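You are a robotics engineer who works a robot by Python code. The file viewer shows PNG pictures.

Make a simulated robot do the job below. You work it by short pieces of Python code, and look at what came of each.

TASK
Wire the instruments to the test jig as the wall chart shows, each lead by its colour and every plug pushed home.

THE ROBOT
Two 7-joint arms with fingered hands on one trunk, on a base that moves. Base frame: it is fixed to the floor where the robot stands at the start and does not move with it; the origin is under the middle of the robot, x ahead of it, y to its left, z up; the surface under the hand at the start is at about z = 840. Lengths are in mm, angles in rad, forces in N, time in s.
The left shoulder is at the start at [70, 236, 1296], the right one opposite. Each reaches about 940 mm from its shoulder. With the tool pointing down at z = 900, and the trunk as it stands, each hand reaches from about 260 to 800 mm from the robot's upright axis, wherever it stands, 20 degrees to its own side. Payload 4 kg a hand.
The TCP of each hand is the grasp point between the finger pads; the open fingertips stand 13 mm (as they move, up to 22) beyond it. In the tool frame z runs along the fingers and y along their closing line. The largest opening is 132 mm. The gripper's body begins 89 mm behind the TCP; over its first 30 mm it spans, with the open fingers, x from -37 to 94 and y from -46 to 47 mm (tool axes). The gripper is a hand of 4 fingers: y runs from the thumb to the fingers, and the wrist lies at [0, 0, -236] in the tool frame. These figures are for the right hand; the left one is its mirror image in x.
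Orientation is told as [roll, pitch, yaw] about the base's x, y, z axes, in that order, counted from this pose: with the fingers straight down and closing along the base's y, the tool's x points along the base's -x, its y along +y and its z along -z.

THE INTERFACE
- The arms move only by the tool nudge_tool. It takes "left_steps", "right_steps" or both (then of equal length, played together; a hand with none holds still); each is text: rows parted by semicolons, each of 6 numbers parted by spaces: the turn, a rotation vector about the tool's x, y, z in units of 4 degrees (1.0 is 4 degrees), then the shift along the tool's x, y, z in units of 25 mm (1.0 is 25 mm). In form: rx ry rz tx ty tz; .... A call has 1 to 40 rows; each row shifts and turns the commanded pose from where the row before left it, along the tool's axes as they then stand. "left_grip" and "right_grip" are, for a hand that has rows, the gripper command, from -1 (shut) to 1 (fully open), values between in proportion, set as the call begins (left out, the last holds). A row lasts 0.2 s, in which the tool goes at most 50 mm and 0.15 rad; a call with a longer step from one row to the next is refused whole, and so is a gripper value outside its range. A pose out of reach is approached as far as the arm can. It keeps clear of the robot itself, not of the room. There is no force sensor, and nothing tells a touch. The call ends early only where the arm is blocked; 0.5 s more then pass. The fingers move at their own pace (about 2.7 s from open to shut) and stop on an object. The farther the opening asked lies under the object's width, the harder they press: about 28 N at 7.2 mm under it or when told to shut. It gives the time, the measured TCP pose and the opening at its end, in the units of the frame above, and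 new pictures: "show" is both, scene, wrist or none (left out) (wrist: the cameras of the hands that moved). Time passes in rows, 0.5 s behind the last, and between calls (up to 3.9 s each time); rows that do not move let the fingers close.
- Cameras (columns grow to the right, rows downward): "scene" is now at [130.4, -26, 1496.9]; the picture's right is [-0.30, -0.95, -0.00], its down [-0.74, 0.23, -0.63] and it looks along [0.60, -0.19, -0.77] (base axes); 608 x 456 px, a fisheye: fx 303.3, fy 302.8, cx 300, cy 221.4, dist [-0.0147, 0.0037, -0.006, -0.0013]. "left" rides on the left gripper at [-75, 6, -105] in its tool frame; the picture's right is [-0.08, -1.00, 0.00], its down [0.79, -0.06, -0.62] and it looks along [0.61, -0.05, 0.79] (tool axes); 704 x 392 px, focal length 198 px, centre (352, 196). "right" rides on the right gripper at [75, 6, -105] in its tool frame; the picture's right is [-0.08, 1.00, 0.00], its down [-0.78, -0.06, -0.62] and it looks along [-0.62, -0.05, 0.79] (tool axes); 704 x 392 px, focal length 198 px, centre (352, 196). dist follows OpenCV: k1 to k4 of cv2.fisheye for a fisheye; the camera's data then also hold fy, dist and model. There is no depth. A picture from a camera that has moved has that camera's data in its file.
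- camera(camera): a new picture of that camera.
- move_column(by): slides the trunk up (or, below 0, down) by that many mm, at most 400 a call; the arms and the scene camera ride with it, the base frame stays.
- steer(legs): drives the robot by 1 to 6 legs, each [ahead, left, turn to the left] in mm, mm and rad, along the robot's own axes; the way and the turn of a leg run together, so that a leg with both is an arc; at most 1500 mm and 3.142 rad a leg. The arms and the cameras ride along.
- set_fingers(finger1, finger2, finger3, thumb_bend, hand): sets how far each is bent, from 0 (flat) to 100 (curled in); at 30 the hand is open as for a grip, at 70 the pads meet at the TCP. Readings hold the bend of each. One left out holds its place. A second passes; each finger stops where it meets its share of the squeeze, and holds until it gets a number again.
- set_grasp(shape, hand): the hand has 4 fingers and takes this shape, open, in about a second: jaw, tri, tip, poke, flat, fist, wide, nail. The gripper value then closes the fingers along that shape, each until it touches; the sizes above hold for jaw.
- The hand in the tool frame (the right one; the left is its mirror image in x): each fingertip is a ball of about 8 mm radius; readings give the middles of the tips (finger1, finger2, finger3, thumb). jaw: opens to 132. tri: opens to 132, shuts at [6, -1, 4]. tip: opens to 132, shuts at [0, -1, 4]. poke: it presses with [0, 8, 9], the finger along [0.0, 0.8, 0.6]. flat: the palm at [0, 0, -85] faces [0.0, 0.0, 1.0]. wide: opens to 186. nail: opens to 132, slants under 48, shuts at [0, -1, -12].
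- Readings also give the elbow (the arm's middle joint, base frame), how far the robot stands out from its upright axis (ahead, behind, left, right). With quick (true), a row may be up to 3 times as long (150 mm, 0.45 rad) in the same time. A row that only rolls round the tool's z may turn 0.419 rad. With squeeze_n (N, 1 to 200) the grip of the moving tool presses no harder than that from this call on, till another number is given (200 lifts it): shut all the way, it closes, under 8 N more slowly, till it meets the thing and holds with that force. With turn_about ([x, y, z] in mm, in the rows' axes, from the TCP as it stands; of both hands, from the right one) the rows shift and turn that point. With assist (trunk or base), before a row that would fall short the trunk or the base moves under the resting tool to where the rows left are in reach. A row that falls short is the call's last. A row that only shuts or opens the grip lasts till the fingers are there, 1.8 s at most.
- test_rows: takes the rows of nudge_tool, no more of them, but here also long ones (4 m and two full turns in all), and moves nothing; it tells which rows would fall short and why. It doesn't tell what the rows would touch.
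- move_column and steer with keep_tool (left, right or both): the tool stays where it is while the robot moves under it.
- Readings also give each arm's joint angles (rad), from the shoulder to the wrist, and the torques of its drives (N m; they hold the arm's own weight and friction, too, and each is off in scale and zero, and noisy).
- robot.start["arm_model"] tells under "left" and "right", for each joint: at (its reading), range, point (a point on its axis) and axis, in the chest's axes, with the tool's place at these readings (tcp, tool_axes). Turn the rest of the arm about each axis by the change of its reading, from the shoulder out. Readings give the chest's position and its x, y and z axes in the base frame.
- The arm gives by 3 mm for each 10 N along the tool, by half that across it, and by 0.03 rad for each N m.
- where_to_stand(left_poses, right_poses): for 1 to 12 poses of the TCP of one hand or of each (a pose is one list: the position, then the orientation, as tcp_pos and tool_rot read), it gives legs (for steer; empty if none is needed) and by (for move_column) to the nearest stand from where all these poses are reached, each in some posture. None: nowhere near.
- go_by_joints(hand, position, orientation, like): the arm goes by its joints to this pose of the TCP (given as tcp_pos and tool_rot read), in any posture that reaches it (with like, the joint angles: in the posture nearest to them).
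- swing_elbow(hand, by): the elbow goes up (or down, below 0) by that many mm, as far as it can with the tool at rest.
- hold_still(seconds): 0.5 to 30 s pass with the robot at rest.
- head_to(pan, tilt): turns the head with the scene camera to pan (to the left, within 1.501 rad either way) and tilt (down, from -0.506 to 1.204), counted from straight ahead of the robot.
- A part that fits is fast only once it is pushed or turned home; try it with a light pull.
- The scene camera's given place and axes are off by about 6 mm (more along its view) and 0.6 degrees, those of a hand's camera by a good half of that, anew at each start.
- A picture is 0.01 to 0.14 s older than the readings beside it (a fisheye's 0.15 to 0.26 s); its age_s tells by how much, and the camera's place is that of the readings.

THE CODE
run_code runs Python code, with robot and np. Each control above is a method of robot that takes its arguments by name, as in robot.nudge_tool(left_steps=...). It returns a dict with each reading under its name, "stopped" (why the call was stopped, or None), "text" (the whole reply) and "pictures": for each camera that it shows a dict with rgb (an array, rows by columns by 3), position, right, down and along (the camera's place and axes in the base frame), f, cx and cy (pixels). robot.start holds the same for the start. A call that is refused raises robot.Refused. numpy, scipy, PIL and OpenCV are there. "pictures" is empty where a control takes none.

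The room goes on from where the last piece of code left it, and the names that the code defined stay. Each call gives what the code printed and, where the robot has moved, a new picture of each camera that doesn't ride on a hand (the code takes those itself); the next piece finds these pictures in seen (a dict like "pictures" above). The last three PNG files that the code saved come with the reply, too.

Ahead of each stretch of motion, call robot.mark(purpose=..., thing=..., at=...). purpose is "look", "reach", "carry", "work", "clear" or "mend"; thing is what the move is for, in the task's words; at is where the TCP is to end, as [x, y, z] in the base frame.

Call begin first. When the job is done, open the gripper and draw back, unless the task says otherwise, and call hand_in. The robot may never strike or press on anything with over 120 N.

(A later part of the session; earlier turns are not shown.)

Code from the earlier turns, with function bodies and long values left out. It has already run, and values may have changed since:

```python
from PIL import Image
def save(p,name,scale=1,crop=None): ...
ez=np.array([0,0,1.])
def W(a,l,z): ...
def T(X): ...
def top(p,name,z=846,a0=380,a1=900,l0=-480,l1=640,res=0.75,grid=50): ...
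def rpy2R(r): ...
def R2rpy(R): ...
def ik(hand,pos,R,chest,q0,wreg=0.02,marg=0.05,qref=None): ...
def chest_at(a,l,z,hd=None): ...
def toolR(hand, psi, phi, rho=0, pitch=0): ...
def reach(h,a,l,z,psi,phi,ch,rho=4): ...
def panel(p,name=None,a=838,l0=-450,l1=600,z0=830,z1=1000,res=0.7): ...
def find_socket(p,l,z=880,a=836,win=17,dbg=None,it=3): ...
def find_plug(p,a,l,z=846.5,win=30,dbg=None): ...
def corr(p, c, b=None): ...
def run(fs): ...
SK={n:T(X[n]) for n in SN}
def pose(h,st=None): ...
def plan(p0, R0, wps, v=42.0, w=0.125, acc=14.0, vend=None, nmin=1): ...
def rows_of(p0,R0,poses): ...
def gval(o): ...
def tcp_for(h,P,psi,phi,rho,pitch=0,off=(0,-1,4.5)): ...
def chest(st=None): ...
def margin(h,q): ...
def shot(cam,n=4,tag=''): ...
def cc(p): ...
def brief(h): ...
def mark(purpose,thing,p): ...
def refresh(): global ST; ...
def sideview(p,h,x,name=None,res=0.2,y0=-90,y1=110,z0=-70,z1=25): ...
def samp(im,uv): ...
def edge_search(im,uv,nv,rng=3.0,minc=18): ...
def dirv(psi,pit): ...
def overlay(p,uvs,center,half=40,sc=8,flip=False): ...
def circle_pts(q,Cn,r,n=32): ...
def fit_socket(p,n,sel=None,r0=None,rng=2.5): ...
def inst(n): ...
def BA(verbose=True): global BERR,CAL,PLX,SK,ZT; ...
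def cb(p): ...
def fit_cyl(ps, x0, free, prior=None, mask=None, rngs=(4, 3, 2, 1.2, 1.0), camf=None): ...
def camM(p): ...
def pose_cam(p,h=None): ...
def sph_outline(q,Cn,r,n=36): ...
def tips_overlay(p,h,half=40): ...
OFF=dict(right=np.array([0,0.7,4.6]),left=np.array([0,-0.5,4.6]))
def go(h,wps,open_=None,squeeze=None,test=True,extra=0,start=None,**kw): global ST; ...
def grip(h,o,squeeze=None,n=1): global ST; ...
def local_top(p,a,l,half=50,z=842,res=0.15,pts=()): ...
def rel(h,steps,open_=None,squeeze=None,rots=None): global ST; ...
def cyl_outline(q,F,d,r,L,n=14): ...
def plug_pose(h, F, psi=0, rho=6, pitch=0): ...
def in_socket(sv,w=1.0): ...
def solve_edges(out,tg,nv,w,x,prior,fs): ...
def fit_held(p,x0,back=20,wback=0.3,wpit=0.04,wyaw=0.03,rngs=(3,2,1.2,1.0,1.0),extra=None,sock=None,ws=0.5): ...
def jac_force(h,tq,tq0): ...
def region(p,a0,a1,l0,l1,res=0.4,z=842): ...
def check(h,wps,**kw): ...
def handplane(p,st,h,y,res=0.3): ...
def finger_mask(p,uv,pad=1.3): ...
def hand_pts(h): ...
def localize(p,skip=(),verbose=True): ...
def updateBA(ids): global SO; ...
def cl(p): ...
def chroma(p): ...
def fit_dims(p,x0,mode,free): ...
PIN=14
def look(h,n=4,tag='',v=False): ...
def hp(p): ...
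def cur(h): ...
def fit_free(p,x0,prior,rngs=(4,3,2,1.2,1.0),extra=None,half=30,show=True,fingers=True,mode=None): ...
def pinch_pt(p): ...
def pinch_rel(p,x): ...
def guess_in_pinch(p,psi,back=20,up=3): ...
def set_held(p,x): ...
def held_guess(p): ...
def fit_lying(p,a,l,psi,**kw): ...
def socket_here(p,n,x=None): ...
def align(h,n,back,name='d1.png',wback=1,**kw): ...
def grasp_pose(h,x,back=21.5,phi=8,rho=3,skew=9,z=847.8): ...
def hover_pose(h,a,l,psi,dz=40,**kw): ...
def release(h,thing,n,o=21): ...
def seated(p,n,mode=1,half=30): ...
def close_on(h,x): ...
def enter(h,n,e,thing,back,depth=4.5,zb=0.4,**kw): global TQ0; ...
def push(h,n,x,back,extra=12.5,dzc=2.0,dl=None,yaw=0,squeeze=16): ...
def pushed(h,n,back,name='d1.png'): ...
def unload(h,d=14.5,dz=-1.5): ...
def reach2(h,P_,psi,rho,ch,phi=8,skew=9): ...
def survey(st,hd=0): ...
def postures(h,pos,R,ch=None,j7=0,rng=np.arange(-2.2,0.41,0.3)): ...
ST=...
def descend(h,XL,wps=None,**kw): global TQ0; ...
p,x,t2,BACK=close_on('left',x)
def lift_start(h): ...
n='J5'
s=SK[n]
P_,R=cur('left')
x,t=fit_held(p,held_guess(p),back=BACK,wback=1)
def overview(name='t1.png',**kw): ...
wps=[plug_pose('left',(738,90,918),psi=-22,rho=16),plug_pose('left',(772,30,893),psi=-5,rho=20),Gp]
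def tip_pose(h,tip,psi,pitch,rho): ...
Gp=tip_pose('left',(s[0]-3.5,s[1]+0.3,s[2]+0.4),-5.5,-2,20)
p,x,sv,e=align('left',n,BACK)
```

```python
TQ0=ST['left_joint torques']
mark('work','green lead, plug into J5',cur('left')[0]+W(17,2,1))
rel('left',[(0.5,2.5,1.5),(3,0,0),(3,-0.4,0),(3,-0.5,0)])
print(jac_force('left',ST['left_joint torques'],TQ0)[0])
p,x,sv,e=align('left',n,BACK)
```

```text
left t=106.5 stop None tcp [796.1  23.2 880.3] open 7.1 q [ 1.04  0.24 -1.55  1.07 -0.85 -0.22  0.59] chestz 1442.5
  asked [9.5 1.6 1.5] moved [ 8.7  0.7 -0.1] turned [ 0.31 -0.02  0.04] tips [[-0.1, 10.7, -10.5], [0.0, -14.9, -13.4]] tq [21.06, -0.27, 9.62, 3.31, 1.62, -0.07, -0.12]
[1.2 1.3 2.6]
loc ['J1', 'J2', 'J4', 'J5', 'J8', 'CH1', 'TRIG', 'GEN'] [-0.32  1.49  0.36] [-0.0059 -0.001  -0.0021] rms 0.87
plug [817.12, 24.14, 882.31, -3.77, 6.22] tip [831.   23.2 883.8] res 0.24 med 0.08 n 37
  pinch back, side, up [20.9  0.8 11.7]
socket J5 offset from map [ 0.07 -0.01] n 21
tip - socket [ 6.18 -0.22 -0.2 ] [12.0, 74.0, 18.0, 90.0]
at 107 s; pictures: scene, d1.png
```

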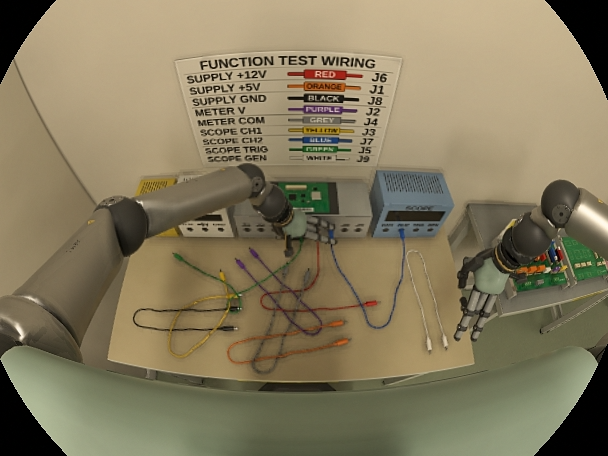

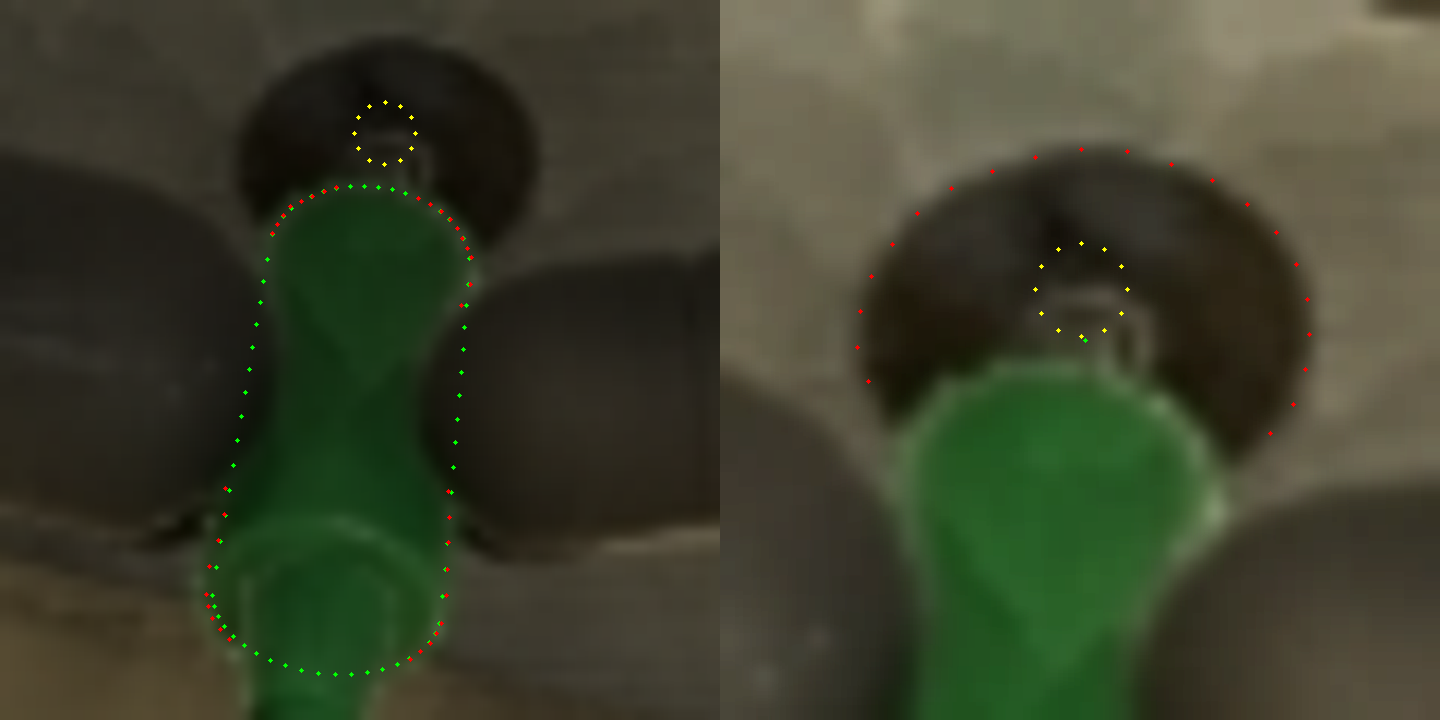

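```python
for wb,bk in[(0.0,18),(0.5,17),(0.5,15)]:
    x,t=fit_held(p,[813,24.5,884,-5,3],back=bk,wback=wb,sock=sv,ws=0.7)
x,t=fit_held(p,[813,24.5,884,-5,3],back=18,wback=0,sock=sv,ws=0.7)
print(ST['left_fingertips'],ST['left_opening'])
Image.fromarray(np.hstack([t,np.clip(tips_overlay(p,'left',30)*1.6,0,255).astype(np.uint8)])).save('d1.png')
```

```text
plug [815.34, 24.48, 883.36, -4.83, 5.1] tip [829.2  23.3 884.6] res 0.15 med 0.08 n 36
  pinch back, side, up [19.4  0.8 10. ]
plug [812.46, 25.13, 884.63, -6.4, -0.58] tip [826.4  23.6 884.5] res 0.17 med 0.17 n 34
  pinch back, side, up [17.4  0.6  6.7]
plug [810.24, 25.58, 885.6, -7.68, -4.07] tip [824.1  23.7 884.6] res 0.24 med 0.16 n 33
  pinch back, side, up [15.5  0.5  4.7]
plug [815.34, 24.48, 883.36, -4.83, 5.1] tip [829.2  23.3 884.6] res 0.15 med 0.08 n 36
  pinch back, side, up [19.4  0.8 10. ]
[[-23.4, 90.8, -3.2], [-0.1, 10.7, -10.5], [23.2, 86.4, 0.0], [0.0, -14.9, -13.4]] 7.1
at 107 s; pictures: d1.png
```

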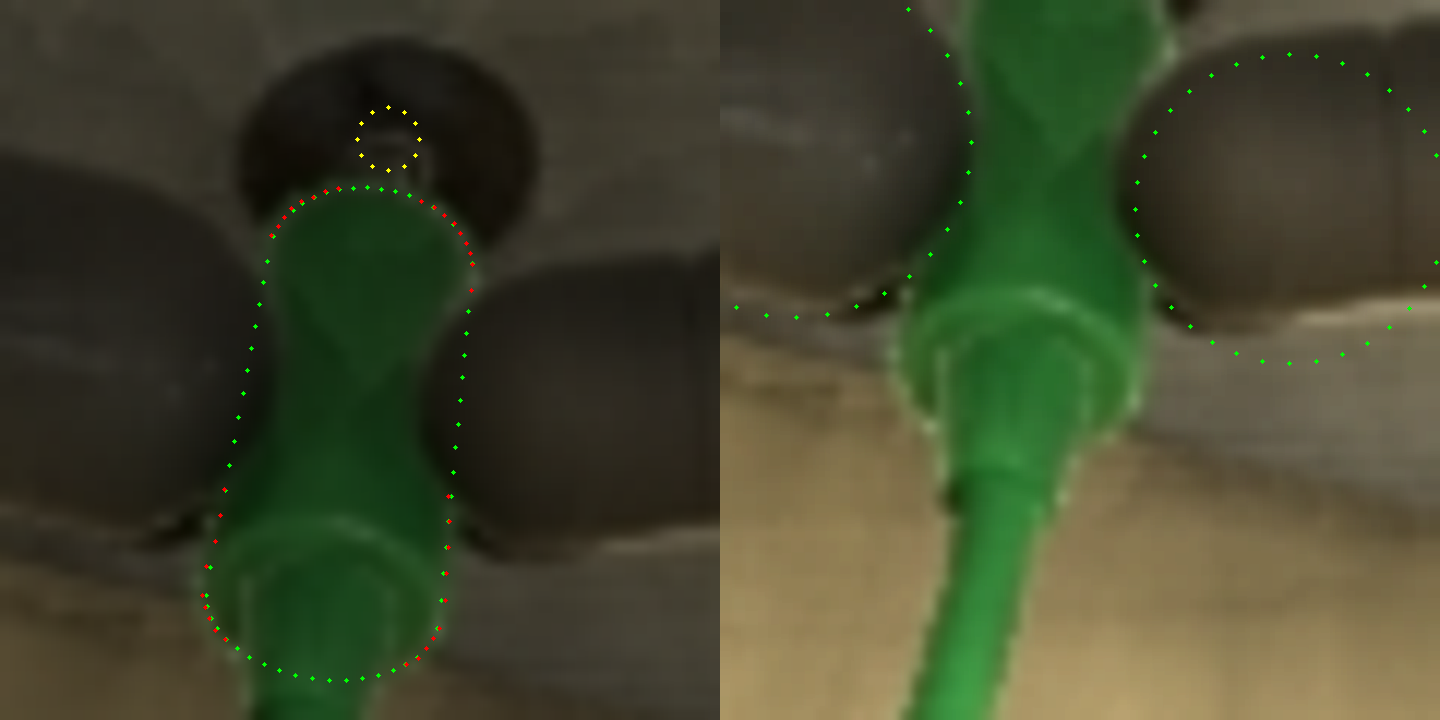

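```python
p_prev=p
rel('left',[(2,-0.6,-1.0),(2.5,-0.6,-0.7)])
print(jac_force('left',ST['left_joint torques'],TQ0)[0])
p=look('left',v=True);sv=socket_here(p,n,x)[0]
x,t=fit_held(p,[816,24.5,883.5,-5,4],back=18,wback=0,sock=sv,ws=0.7)
Image.fromarray(np.hstack([t,np.clip(tips_overlay(p,'left',30)*1.6,0,255).astype(np.uint8)])).save('d1.png')
```

```text
left t=107.6 stop None tcp [801.3  21.2 879.2] open 7.0 q [ 1.05  0.23 -1.55  1.04 -0.85 -0.2   0.58] chestz 1441.3
  asked [ 4.5 -1.2 -1.7] moved [ 4.4 -2.3 -1.5] turned [ 0.17 -0.02 -0.04] tips [[-0.1, 10.7, -10.5], [0.0, -14.9, -13.4]] tq [21.03, -0.5, 9.48, 3.02, 1.83, -0.04, 0.03]
[2.3 0.4 1.1]
loc ['J1', 'J2', 'J5', 'J8', 'CH1', 'TRIG', 'GEN'] [-0.5   1.02  0.31] [-0.0034 -0.0002 -0.0009] rms 1.14
socket J5 offset from map [ 0.02 -0.04] n 19
plug [814.42, 23.93, 882.67, -1.99, 7.6] tip [828.3  23.4 884.5] res 0.12 med 0.06 n 36
  pinch back, side, up [14.1  0.8  9.8]
at 108 s; pictures: scene, d1.png
```

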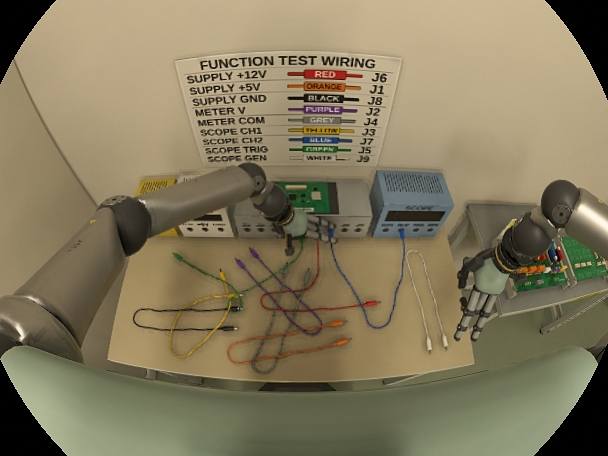

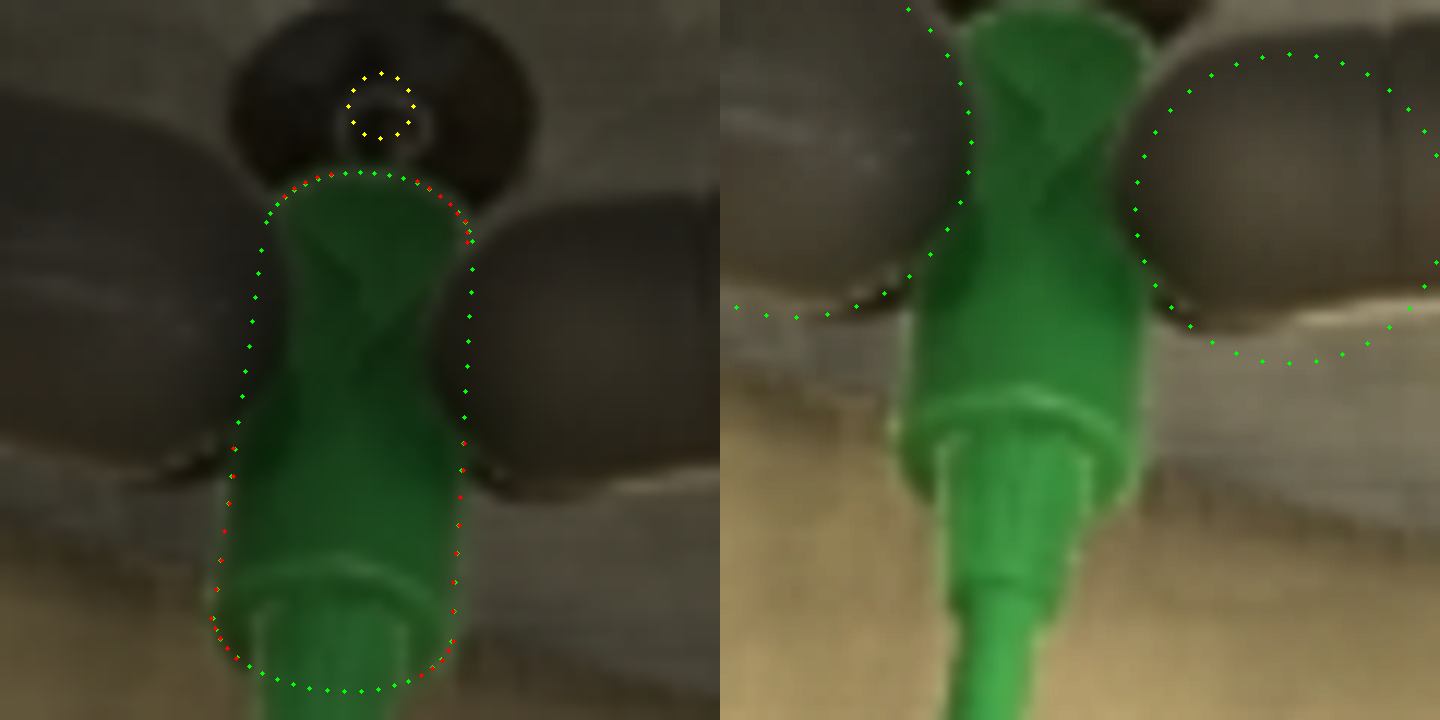

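```python
mark('mend','green lead, plug in J5',cur('left')[0]+W(-5,0,-10))
rel('left',[(0,0,0)],open_=18)
p=look('left',v=True);sv=socket_here(p,n,x)[0]
x,t=fit_held(p,[814.5,24,882,-3,11],back=18,wback=0,sock=sv,ws=0.7,rngs=(5,4,3,2,1.2,1))
Image.fromarray(t).save('d1.png');save(p,'l0.png',2)
```

```text
left t=109.2 stop None tcp [801.8  21.  879.3] open 15.9 q [ 1.05  0.23 -1.55  1.04 -0.84 -0.2   0.58] chestz 1441.3
  asked [0. 0. 0.] moved [ 1.1 -2.6 -0.4] turned [ 0.18 -0.09 -0.03] tips [[0.0, 15.0, -11.6], [0.2, -19.1, -12.6]] tq [19.87, -0.77, 9.34, 3.06, 1.57, -0.08, 0.07]
loc ['J1', 'J2', 'J4', 'J5', 'J8', 'CH1', 'TRIG', 'GEN'] [-0.58  2.86  0.21] [-0.0037 -0.0004 -0.0022] rms 1.33
socket J5 offset from map [ 0.05 -0.12] n 22
plug [814.51, 24.73, 882.66, -5.23, 8.05] tip [828.3  23.5 884.6] res 0.13 med 0.05 n 54
  pinch back, side, up [13.7  2.5  9.4]
at 109 s; pictures: scene, d1.png, l0.png
```

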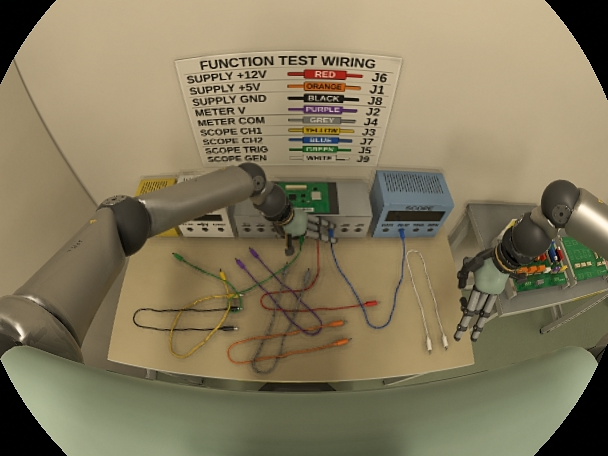

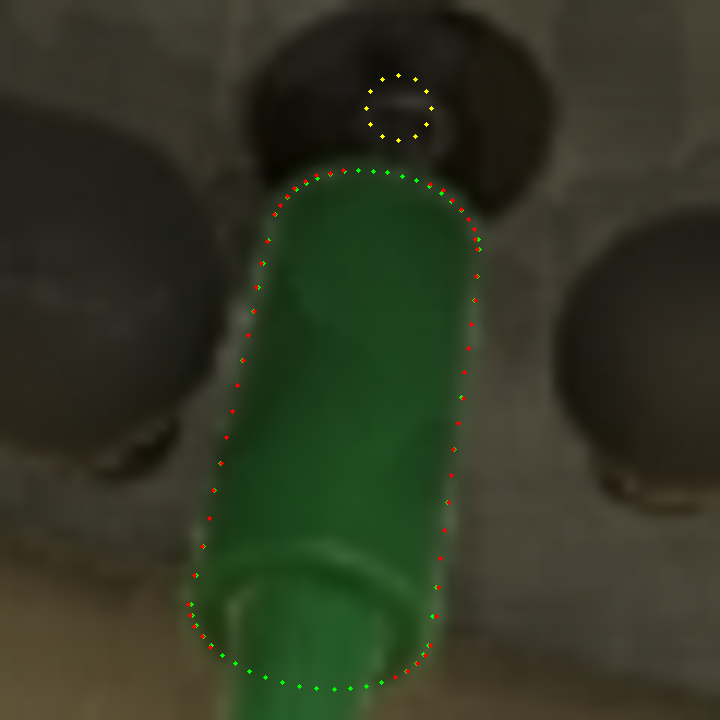

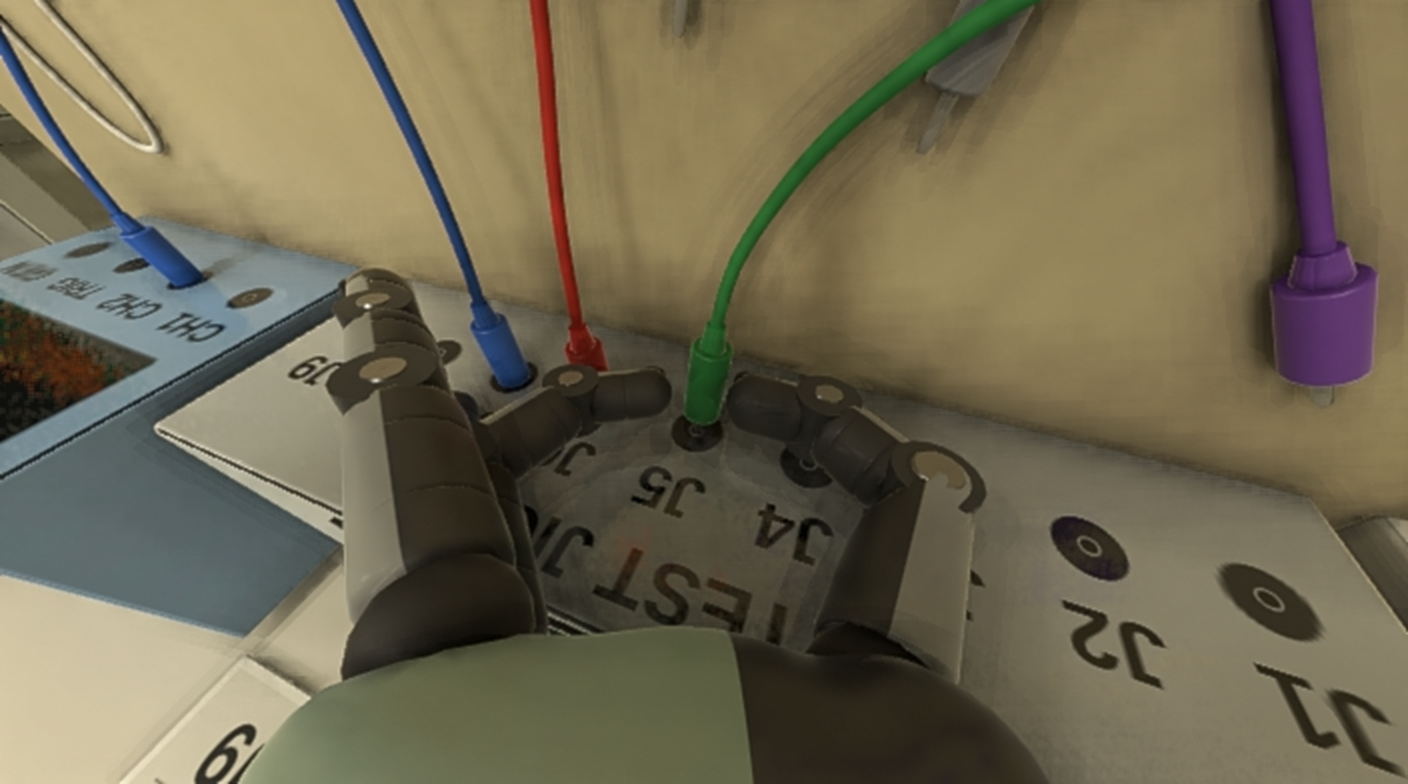

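```python
def regrip(h,n,x,back=21.5,up=1.3,psi=-12,rho=23,phi=8,o=19,squeeze=8):
    d=dirv(x[3],x[4]);R=toolR(h,psi,phi,rho);u=-R[:,2]-(-R[:,2]@d)*d;u/=np.linalg.norm(u)
    G=tcp_for(h,T(W(*x[:3])-back*d+up*u),psi,phi,rho,off=OFF[h]);check(h,[G])
    go(h,[G],v=7,w=0.06,acc=5,open_=o)
    p=look(h,v=True);sv=socket_here(p,n,x)[0];x,t=fit_held(p,x,back=back,wback=0,sock=sv,ws=0.7);return p,x,t
p,x,t=regrip('left',n,x);Image.fromarray(t).save('d1.png')
```

```text
clearance panel -9.8 (0, 17) of 4 bench 17.1
left t=110.4 stop None tcp [795.9  20.9 869.2] open 18.6 q [ 1.06  0.19 -1.57  0.91 -0.88 -0.02  0.43] chestz 1442.2
  rows 4 err [ 1.5 -0.3 -0.7] [0.0084 0.0081 0.0093] tips [[0.3, 16.7, -11.6], [-0.8, -19.7, -12.1]]
loc ['J2', 'J4', 'J5', 'J8', 'J9', 'TRIG', 'GEN'] [ 0.07  1.33 -0.09] [-0.0067 -0.0011 -0.002 ] rms 0.99
socket J5 offset from map [ 0.   -0.09] n 22
plug [814.79, 24.64, 882.54, -4.75, 8.03] tip [828.6  23.5 884.5] res 0.08 med 0.04 n 54
  pinch back, side, up [20.2 -1.4  1.5]
at 110 s; pictures: scene, d1.png
```

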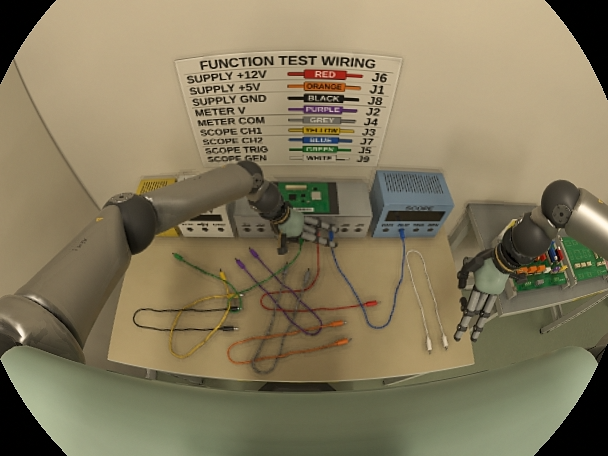

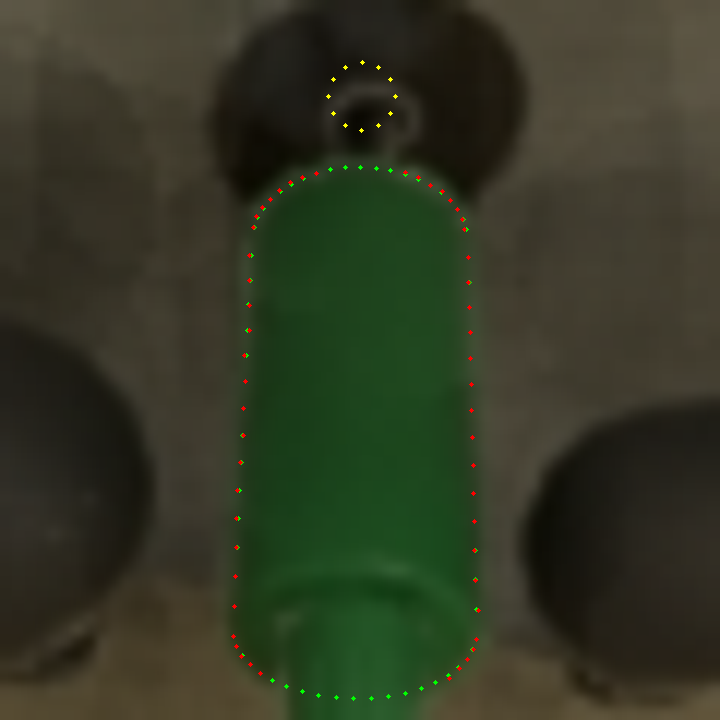

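```python
import inspect
p=look('left',v=True); save(p,'l1.png',2)
print(x,n)
```

```text
loc ['J2', 'J4', 'J5', 'J8', 'J9', 'TRIG', 'GEN'] [ 0.06  1.28 -0.08] [-0.0065 -0.001  -0.0019] rms 0.84
[814.79364409  24.63962035 882.54480101  -4.75319693   8.03476062] J5
at 110 s; pictures: l1.png
```

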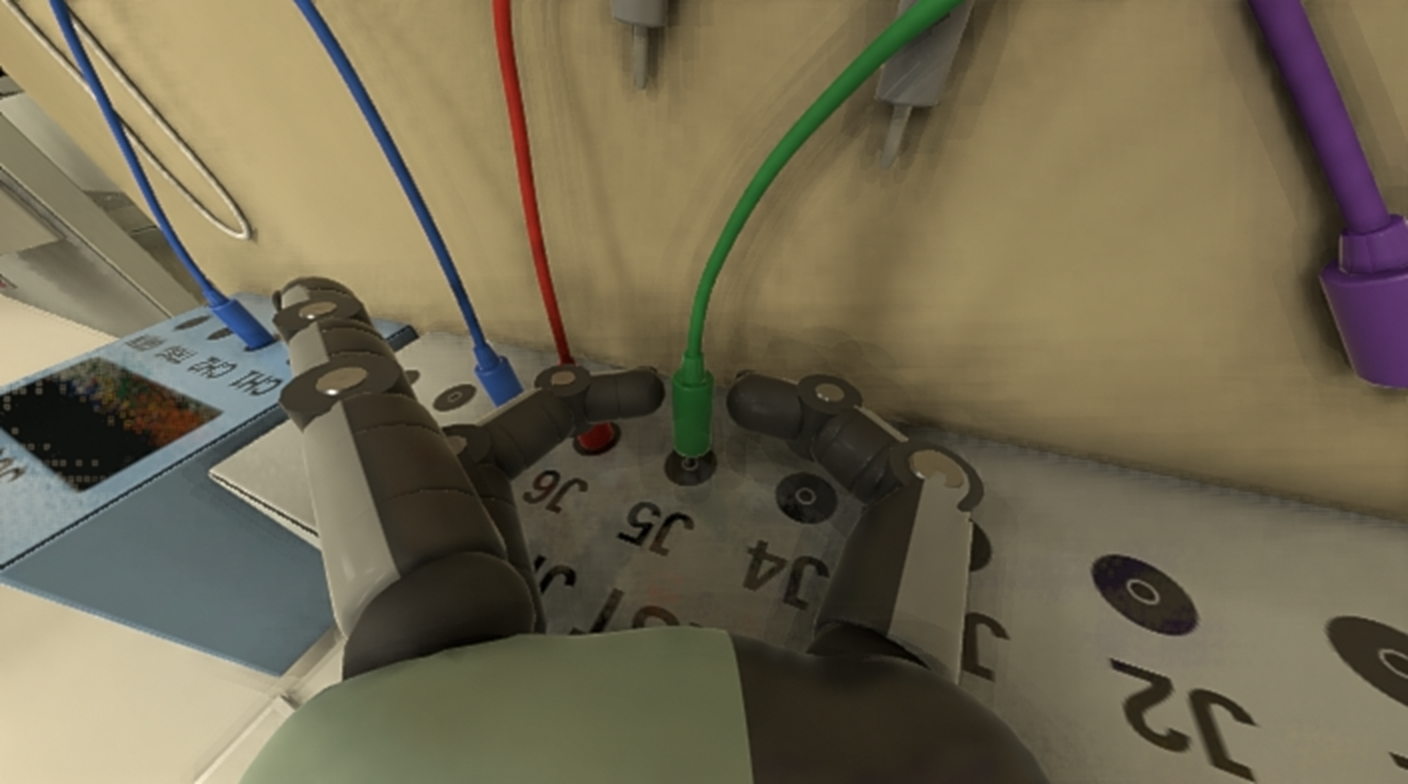

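```python
h='left';n='J5'
mark('work','green plug into J5',cur(h)[0]+W(10,0,1))
rel(h,[(0,0,0)]*3,open_=0,squeeze=8)
TQ0=ST['left_joint torques']
p=look(h,v=True);sv=socket_here(p,n,x)[0];x,t=fit_held(p,x,back=20,wback=0,sock=sv,ws=0.7);set_held(p,x)
print(x,sv,ST['left_bend'])
Image.fromarray(t).save('d1.png')
```

```text
left t=112.1 stop None tcp [795.9  20.9 869.3] open 8.0 q [ 1.06  0.19 -1.57  0.91 -0.88 -0.02  0.43] chestz 1442.2
  asked [0. 0. 0.] moved [0. 0. 0.] turned [0. 0. 0.] tips [[-0.4, 11.1, -11.4], [-0.2, -13.9, -12.2]] tq [19.9, -0.71, 8.02, 2.98, 0.8, 0.2, -0.09]
loc ['J2', 'J4', 'J5', 'J8', 'CH1', 'TRIG', 'GEN'] [ 0.15  1.31 -0.15] [-0.0064 -0.001  -0.0018] rms 0.64
socket J5 offset from map [ 0.05 -0.06] n 22
plug [815.44, 24.97, 882.75, -8.05, 7.1] tip [829.2  23.  884.5] res 0.08 med 0.04 n 34
  pinch back, side, up [20.9  0.   0.5]
[815.43555703  24.96826234 882.74606578  -8.05252389   7.10212725] [824.82173239  23.42009032 883.98223989] [18.0, 73.0, 15.0, 90.0]
at 112 s; pictures: scene, d1.png
```

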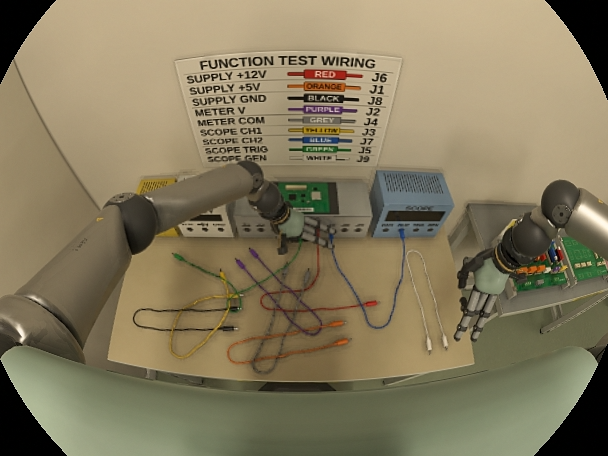

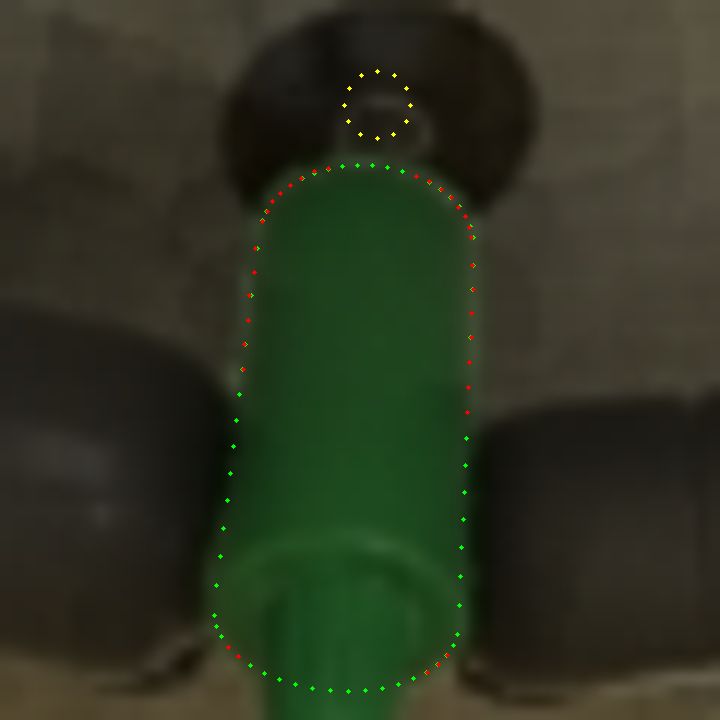

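```python
p,x=push(h,n,x,20.9,dl=-3.6,dzc=2.2)
```

```text
left t=114.0 stop None tcp [804.9  18.8 870.4] open 7.0 q [ 1.05  0.17 -1.56  0.87 -0.84 -0.03  0.42] chestz 1443.2
  asked [21.9 -3.6  4.4] moved [10.  -6.2  0.4] turned [-0.39 -1.69  1.94] tips [[-0.4, 11.1, -11.4], [-0.3, -12.9, -13.9]] tq [37.72, 1.72, 16.59, -1.56, 8.62, -2.13, -0.75]
  force [26.6 -3.7  5. ] torque [-0.24  0.76 -0.83]
loc ['J2', 'J3', 'J4', 'J5', 'J8', 'CH1'] [-1.08  2.92  0.18] [-0.0036 -0.0001 -0.0019] rms 1.15
socket J5 offset from map [-0.02  0.02] n 20
plug [821.89, 23.52, 883.82, -1.16, 3.76] tip [835.9  23.2 884.7] res 0.12 med 0.09 n 31
  pinch back, side, up [18.9 -0.5 -0.1]
GAP 2.9 [27.0, 74.0, 27.0, 91.0]
at 114 s; pictures: scene, d1.png
```

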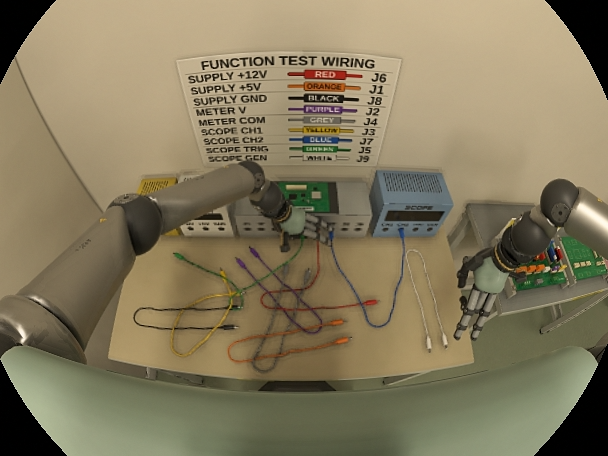

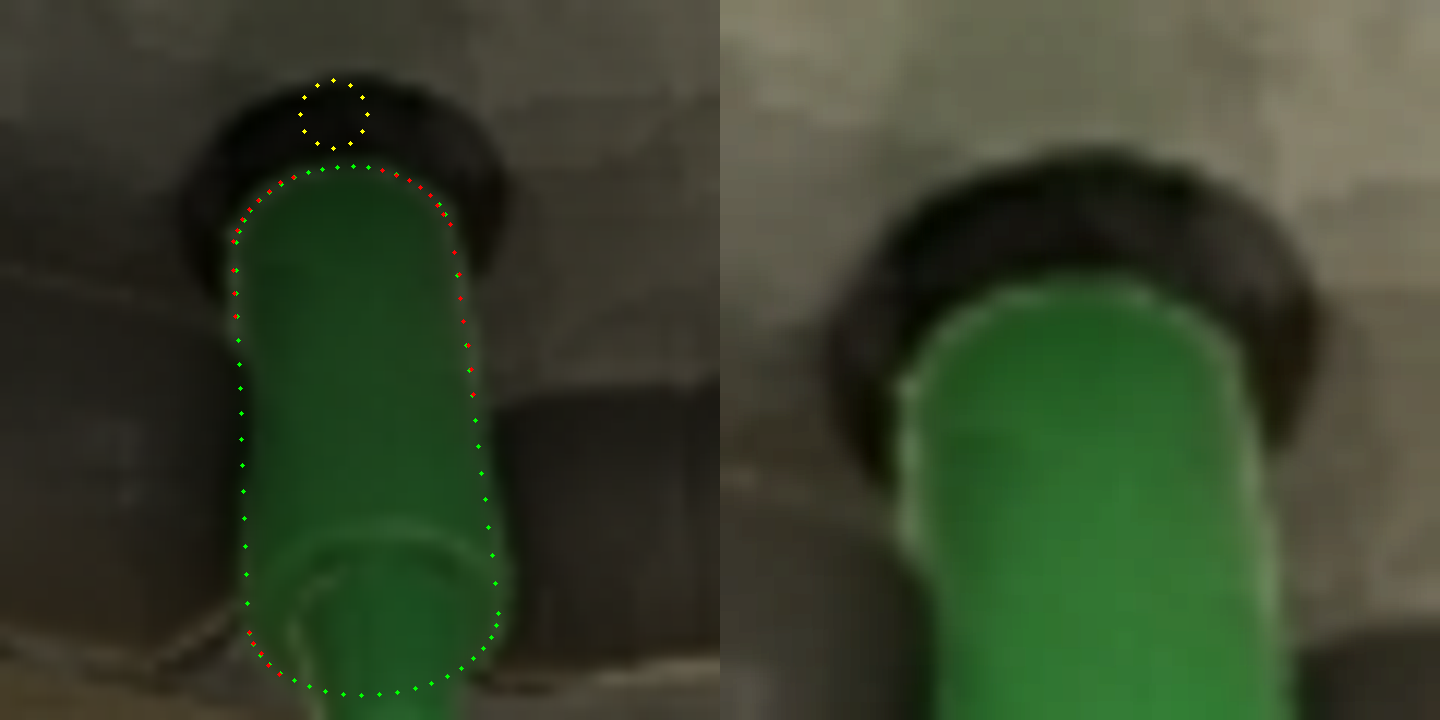

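```python
save(p,'l1.png',2)
ps=shot('scene',6)
im=ps['rgb'];Image.fromarray(im[150:290,200:380]).resize((1260,980),Image.LANCZOS).save('s1.png')
P_,R=cur('left');print(np.round(T(P_),1),[np.round(T(R[:,i]),3) for i in range(3)])
for i,f in enumerate(ST['left_fingertips']): print(i,np.round(T(P_+R@np.array(f)),1))
for i,(c,r) in enumerate(hand_pts('left')): print(i,c,r,np.round(T(P_+R@c),1))
print(ST['left_elbow'] if 'left_elbow' in ST else [k for k in ST])
```

```text
[803.   18.4 870.2] [array([ 0.982, -0.112,  0.152]), array([-0.164, -0.904,  0.394]), array([ 0.093, -0.412, -0.907])]
0 [768.7 -50.1 893.7]
1 [799.8  13.1 884.8]
2 [812.7 -55.9 900.9]
3 [803.6  35.8 877.7]
0 [-22.5  76.8   3.7] 8.5 [768.7 -50.1 893.7]
1 [ -0.4  11.1 -11.4] 8.5 [799.8  13.1 884.8]
2 [22.5 77.7  3.7] 8.5 [812.7 -55.9 900.9]
3 [ -0.3 -12.9 -13.9] 8.5 [803.6  35.8 877.7]
4 [-23  70 -48] 11 [764.5 -22.6 937.8]
5 [ 23  70 -48] 11 [809.7 -27.7 944.8]
6 [-23  92 -25] 10 [763.  -51.9 925.6]
7 [ 23  92 -25] 10 [808.2 -57.1 932.6]
8 [ -80    6 -102] 16 [714.   63.9 952.9]
9 [ 28  30 -92] 11 [817.1  26.  969.7]
10 [  26  -20 -105] 11 [822.1  76.8 961.5]
11 [   0    0 -160] 36 [ 788.2   84.3 1015.3]
12 [   0    0 -220] 45 [ 782.6  108.9 1069.7]
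13 [ -0.3 -34.9 -15.9] 10 [807.   56.5 870.8]
14 [ -0.3 -54.9 -45.9] 12 [807.5  87.  890.1]
15 [ -0.4  33.1 -16.4] 8.5 [795.7  -4.8 898. ]
16 [ -0.4  51.1 -43.4] 10 [790.2  -9.9 929.6]
17 [ 33.88475745  -4.04318718 -12.11866736] 0 [835.9  23.2 884.7]
[642.2, 84.8, 1271.2]
at 114 s; pictures: l1.png, s1.png
```

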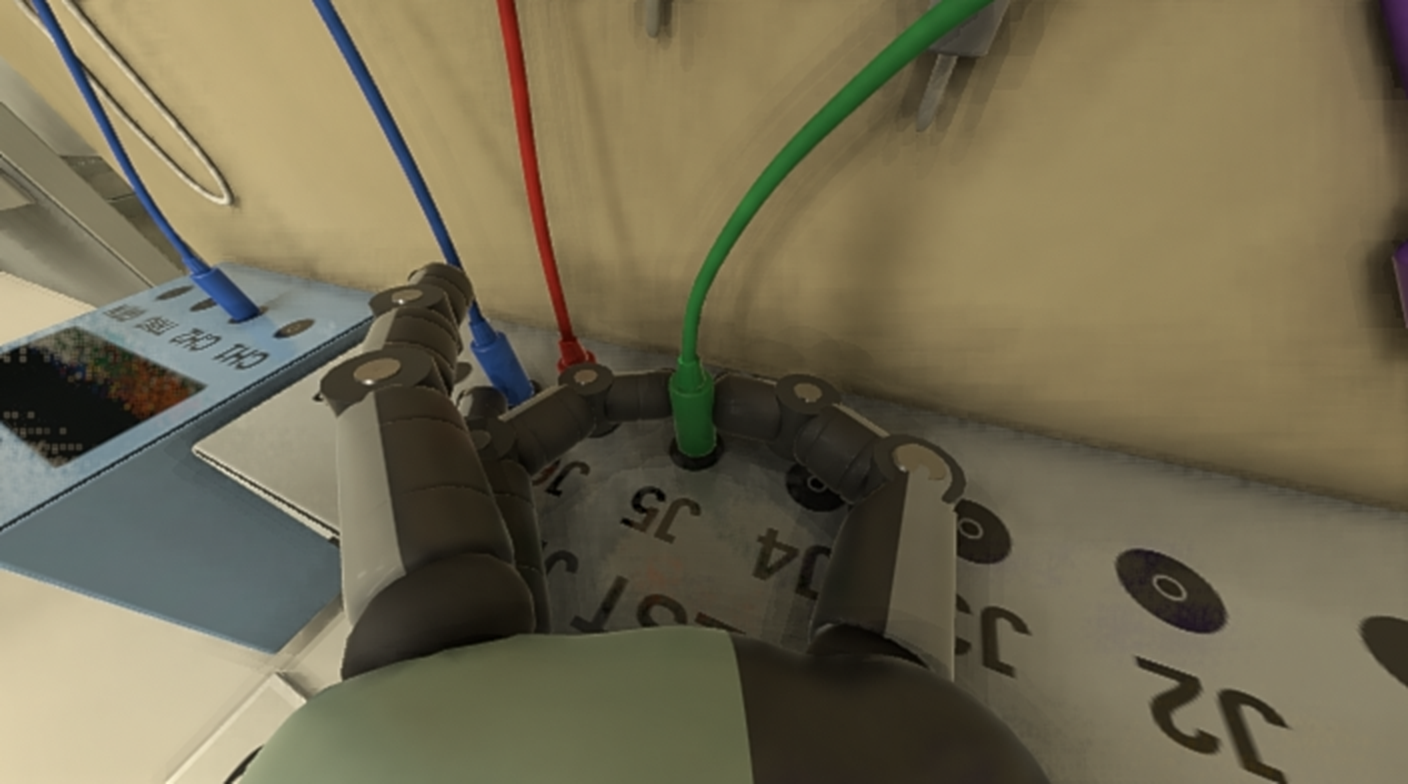

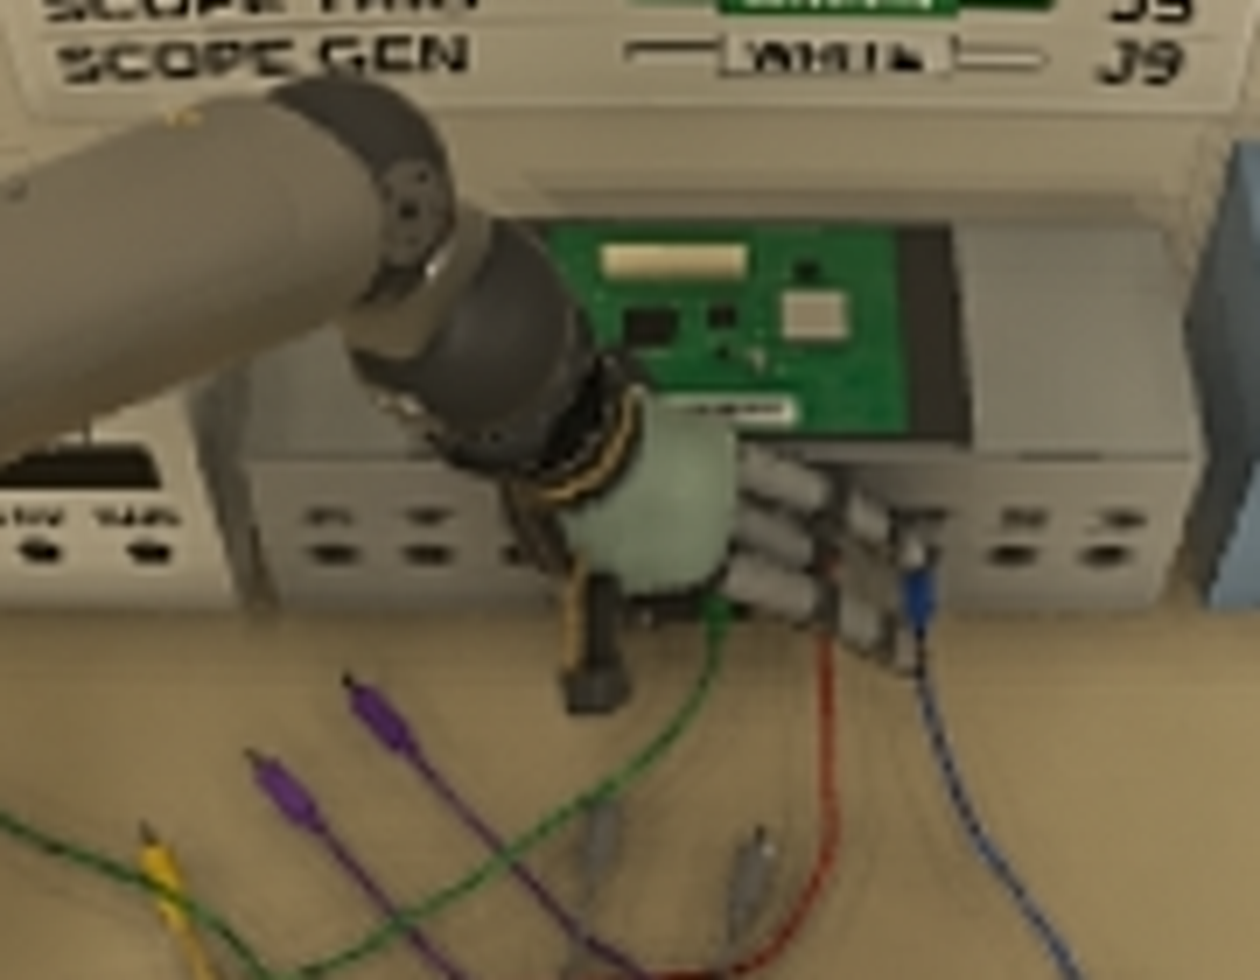

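```python
rel(h,[(0.3,0,0),(0.3,0,0),(1.3,0,0),(1.6,0,0)],rots=[(0,-2,0),(0,-2,0),(0,-1.5,0),(0,0,0)])
f=jac_force(h,ST[h+'_joint torques'],TQ0);print('  force',f[0],'torque',f[3])
p,x=pushed(h,n,19)
```

```text
left t=115.2 stop None tcp [808.9  17.8 869.1] open 6.9 q [ 1.03  0.22 -1.57  0.96 -0.77 -0.1   0.41] chestz 1442.9
  asked [ 3.5 -0.   0. ] moved [ 4.6 -1.3 -1.2] turned [ 0.24 -4.44 -0.64] tips [[-0.4, 11.1, -11.4], [-0.3, -12.9, -13.9]] tq [34.5, 1.94, 16.23, -0.75, 7.22, -2.05, -0.54]
  force [21.4 -2.2  5.1] torque [-0.63 -0.68  0.11]
loc ['J2', 'J3', 'J5', 'J8', 'CH1', 'TRIG', 'GEN'] [0.28 1.69 0.01] [-0.0033 -0.0004 -0.0019] rms 1.16
socket J5 offset from map [-0.06  0.  ] n 15
plug [824.82, 23.38, 884.01, -2.26, 3.27] tip [838.8  22.8 884.8] res 0.13 med 0.11 n 31
  pinch back, side, up [17.9 -0.8 -1.6]
GAP -0.0 [27.0, 74.0, 27.0, 91.0]
at 115 s; pictures: scene, d1.png
```

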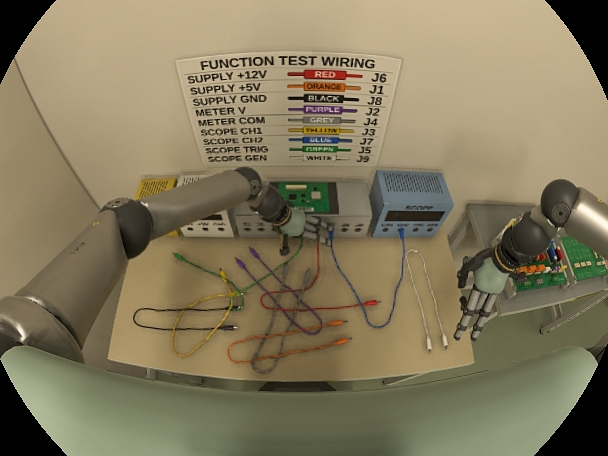

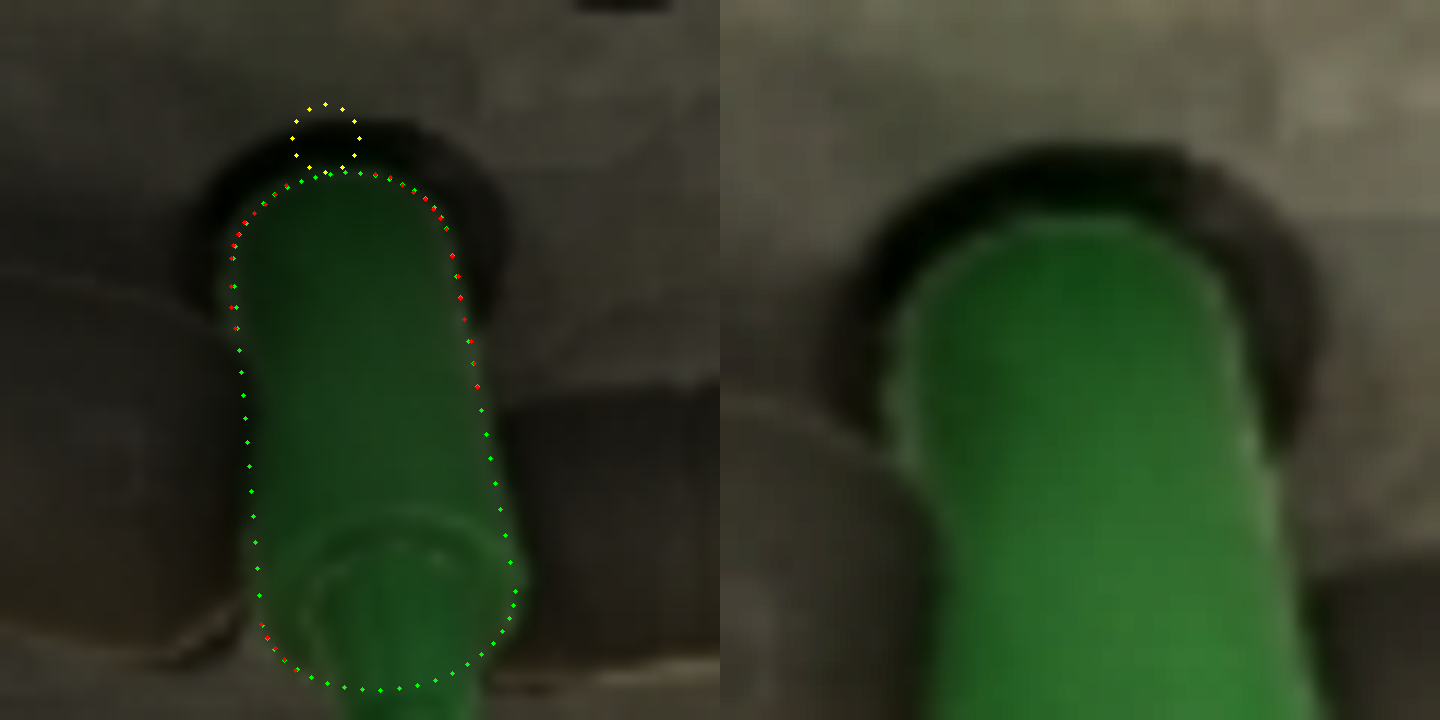

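```python
unload(h,d=14,dz=-2)
p,x=pushed(h,n,18)
if SK[n][0]-x[0]<1.0:
    release(h,'green plug in J5',n,o=21)
ps=overview()
```

```text
left t=116.0 stop None tcp [807.3  18.8 870.4] open 6.2 q [ 1.03  0.24 -1.57  1.   -0.78 -0.12  0.42] chestz 1441.6
  asked [-14.  -0.  -2.] moved [-0.3 -0.7  0.5] turned [ 0.43  0.42 -0.27] tips [[-0.4, 11.1, -11.4], [-0.3, -12.9, -13.9]] tq [21.91, -2.32, 9.78, 4.2, 1.05, 0.69, -0.31]
  force [-0.9 -0.9  4.8]
loc ['J2', 'J3', 'J5', 'J8', 'CH1'] [-1.38  1.06  0.6 ] [-0.0032 -0.0001 -0.0006] rms 1.03
socket J5 offset from map [-0.04 -0.03] n 18
plug [825.67, 23.39, 884.01, -1.68, 2.31] tip [839.6  23.  884.6] res 0.13 med 0.03 n 32
  pinch back, side, up [20.3 -0.5 -0.5]
GAP -0.8 [27.0, 73.0, 27.0, 90.0]
left t=118.1 stop None tcp [805.1  17.8 873. ] open 21.7 q [ 1.04  0.23 -1.57  1.   -0.79 -0.11  0.41] chestz 1442.1
  asked [0. 0. 0.] moved [-1.2 -1.7  2.4] turned [ 0.35 -0.04 -0.39] tips [[-0.7, 18.9, -11.1], [0.0, -21.3, -11.8]] tq [19.37, -0.8, 8.6, 3.43, 1.05, 0.14, -0.08]
at 118 s; pictures: scene, d1.png, t1.png
```

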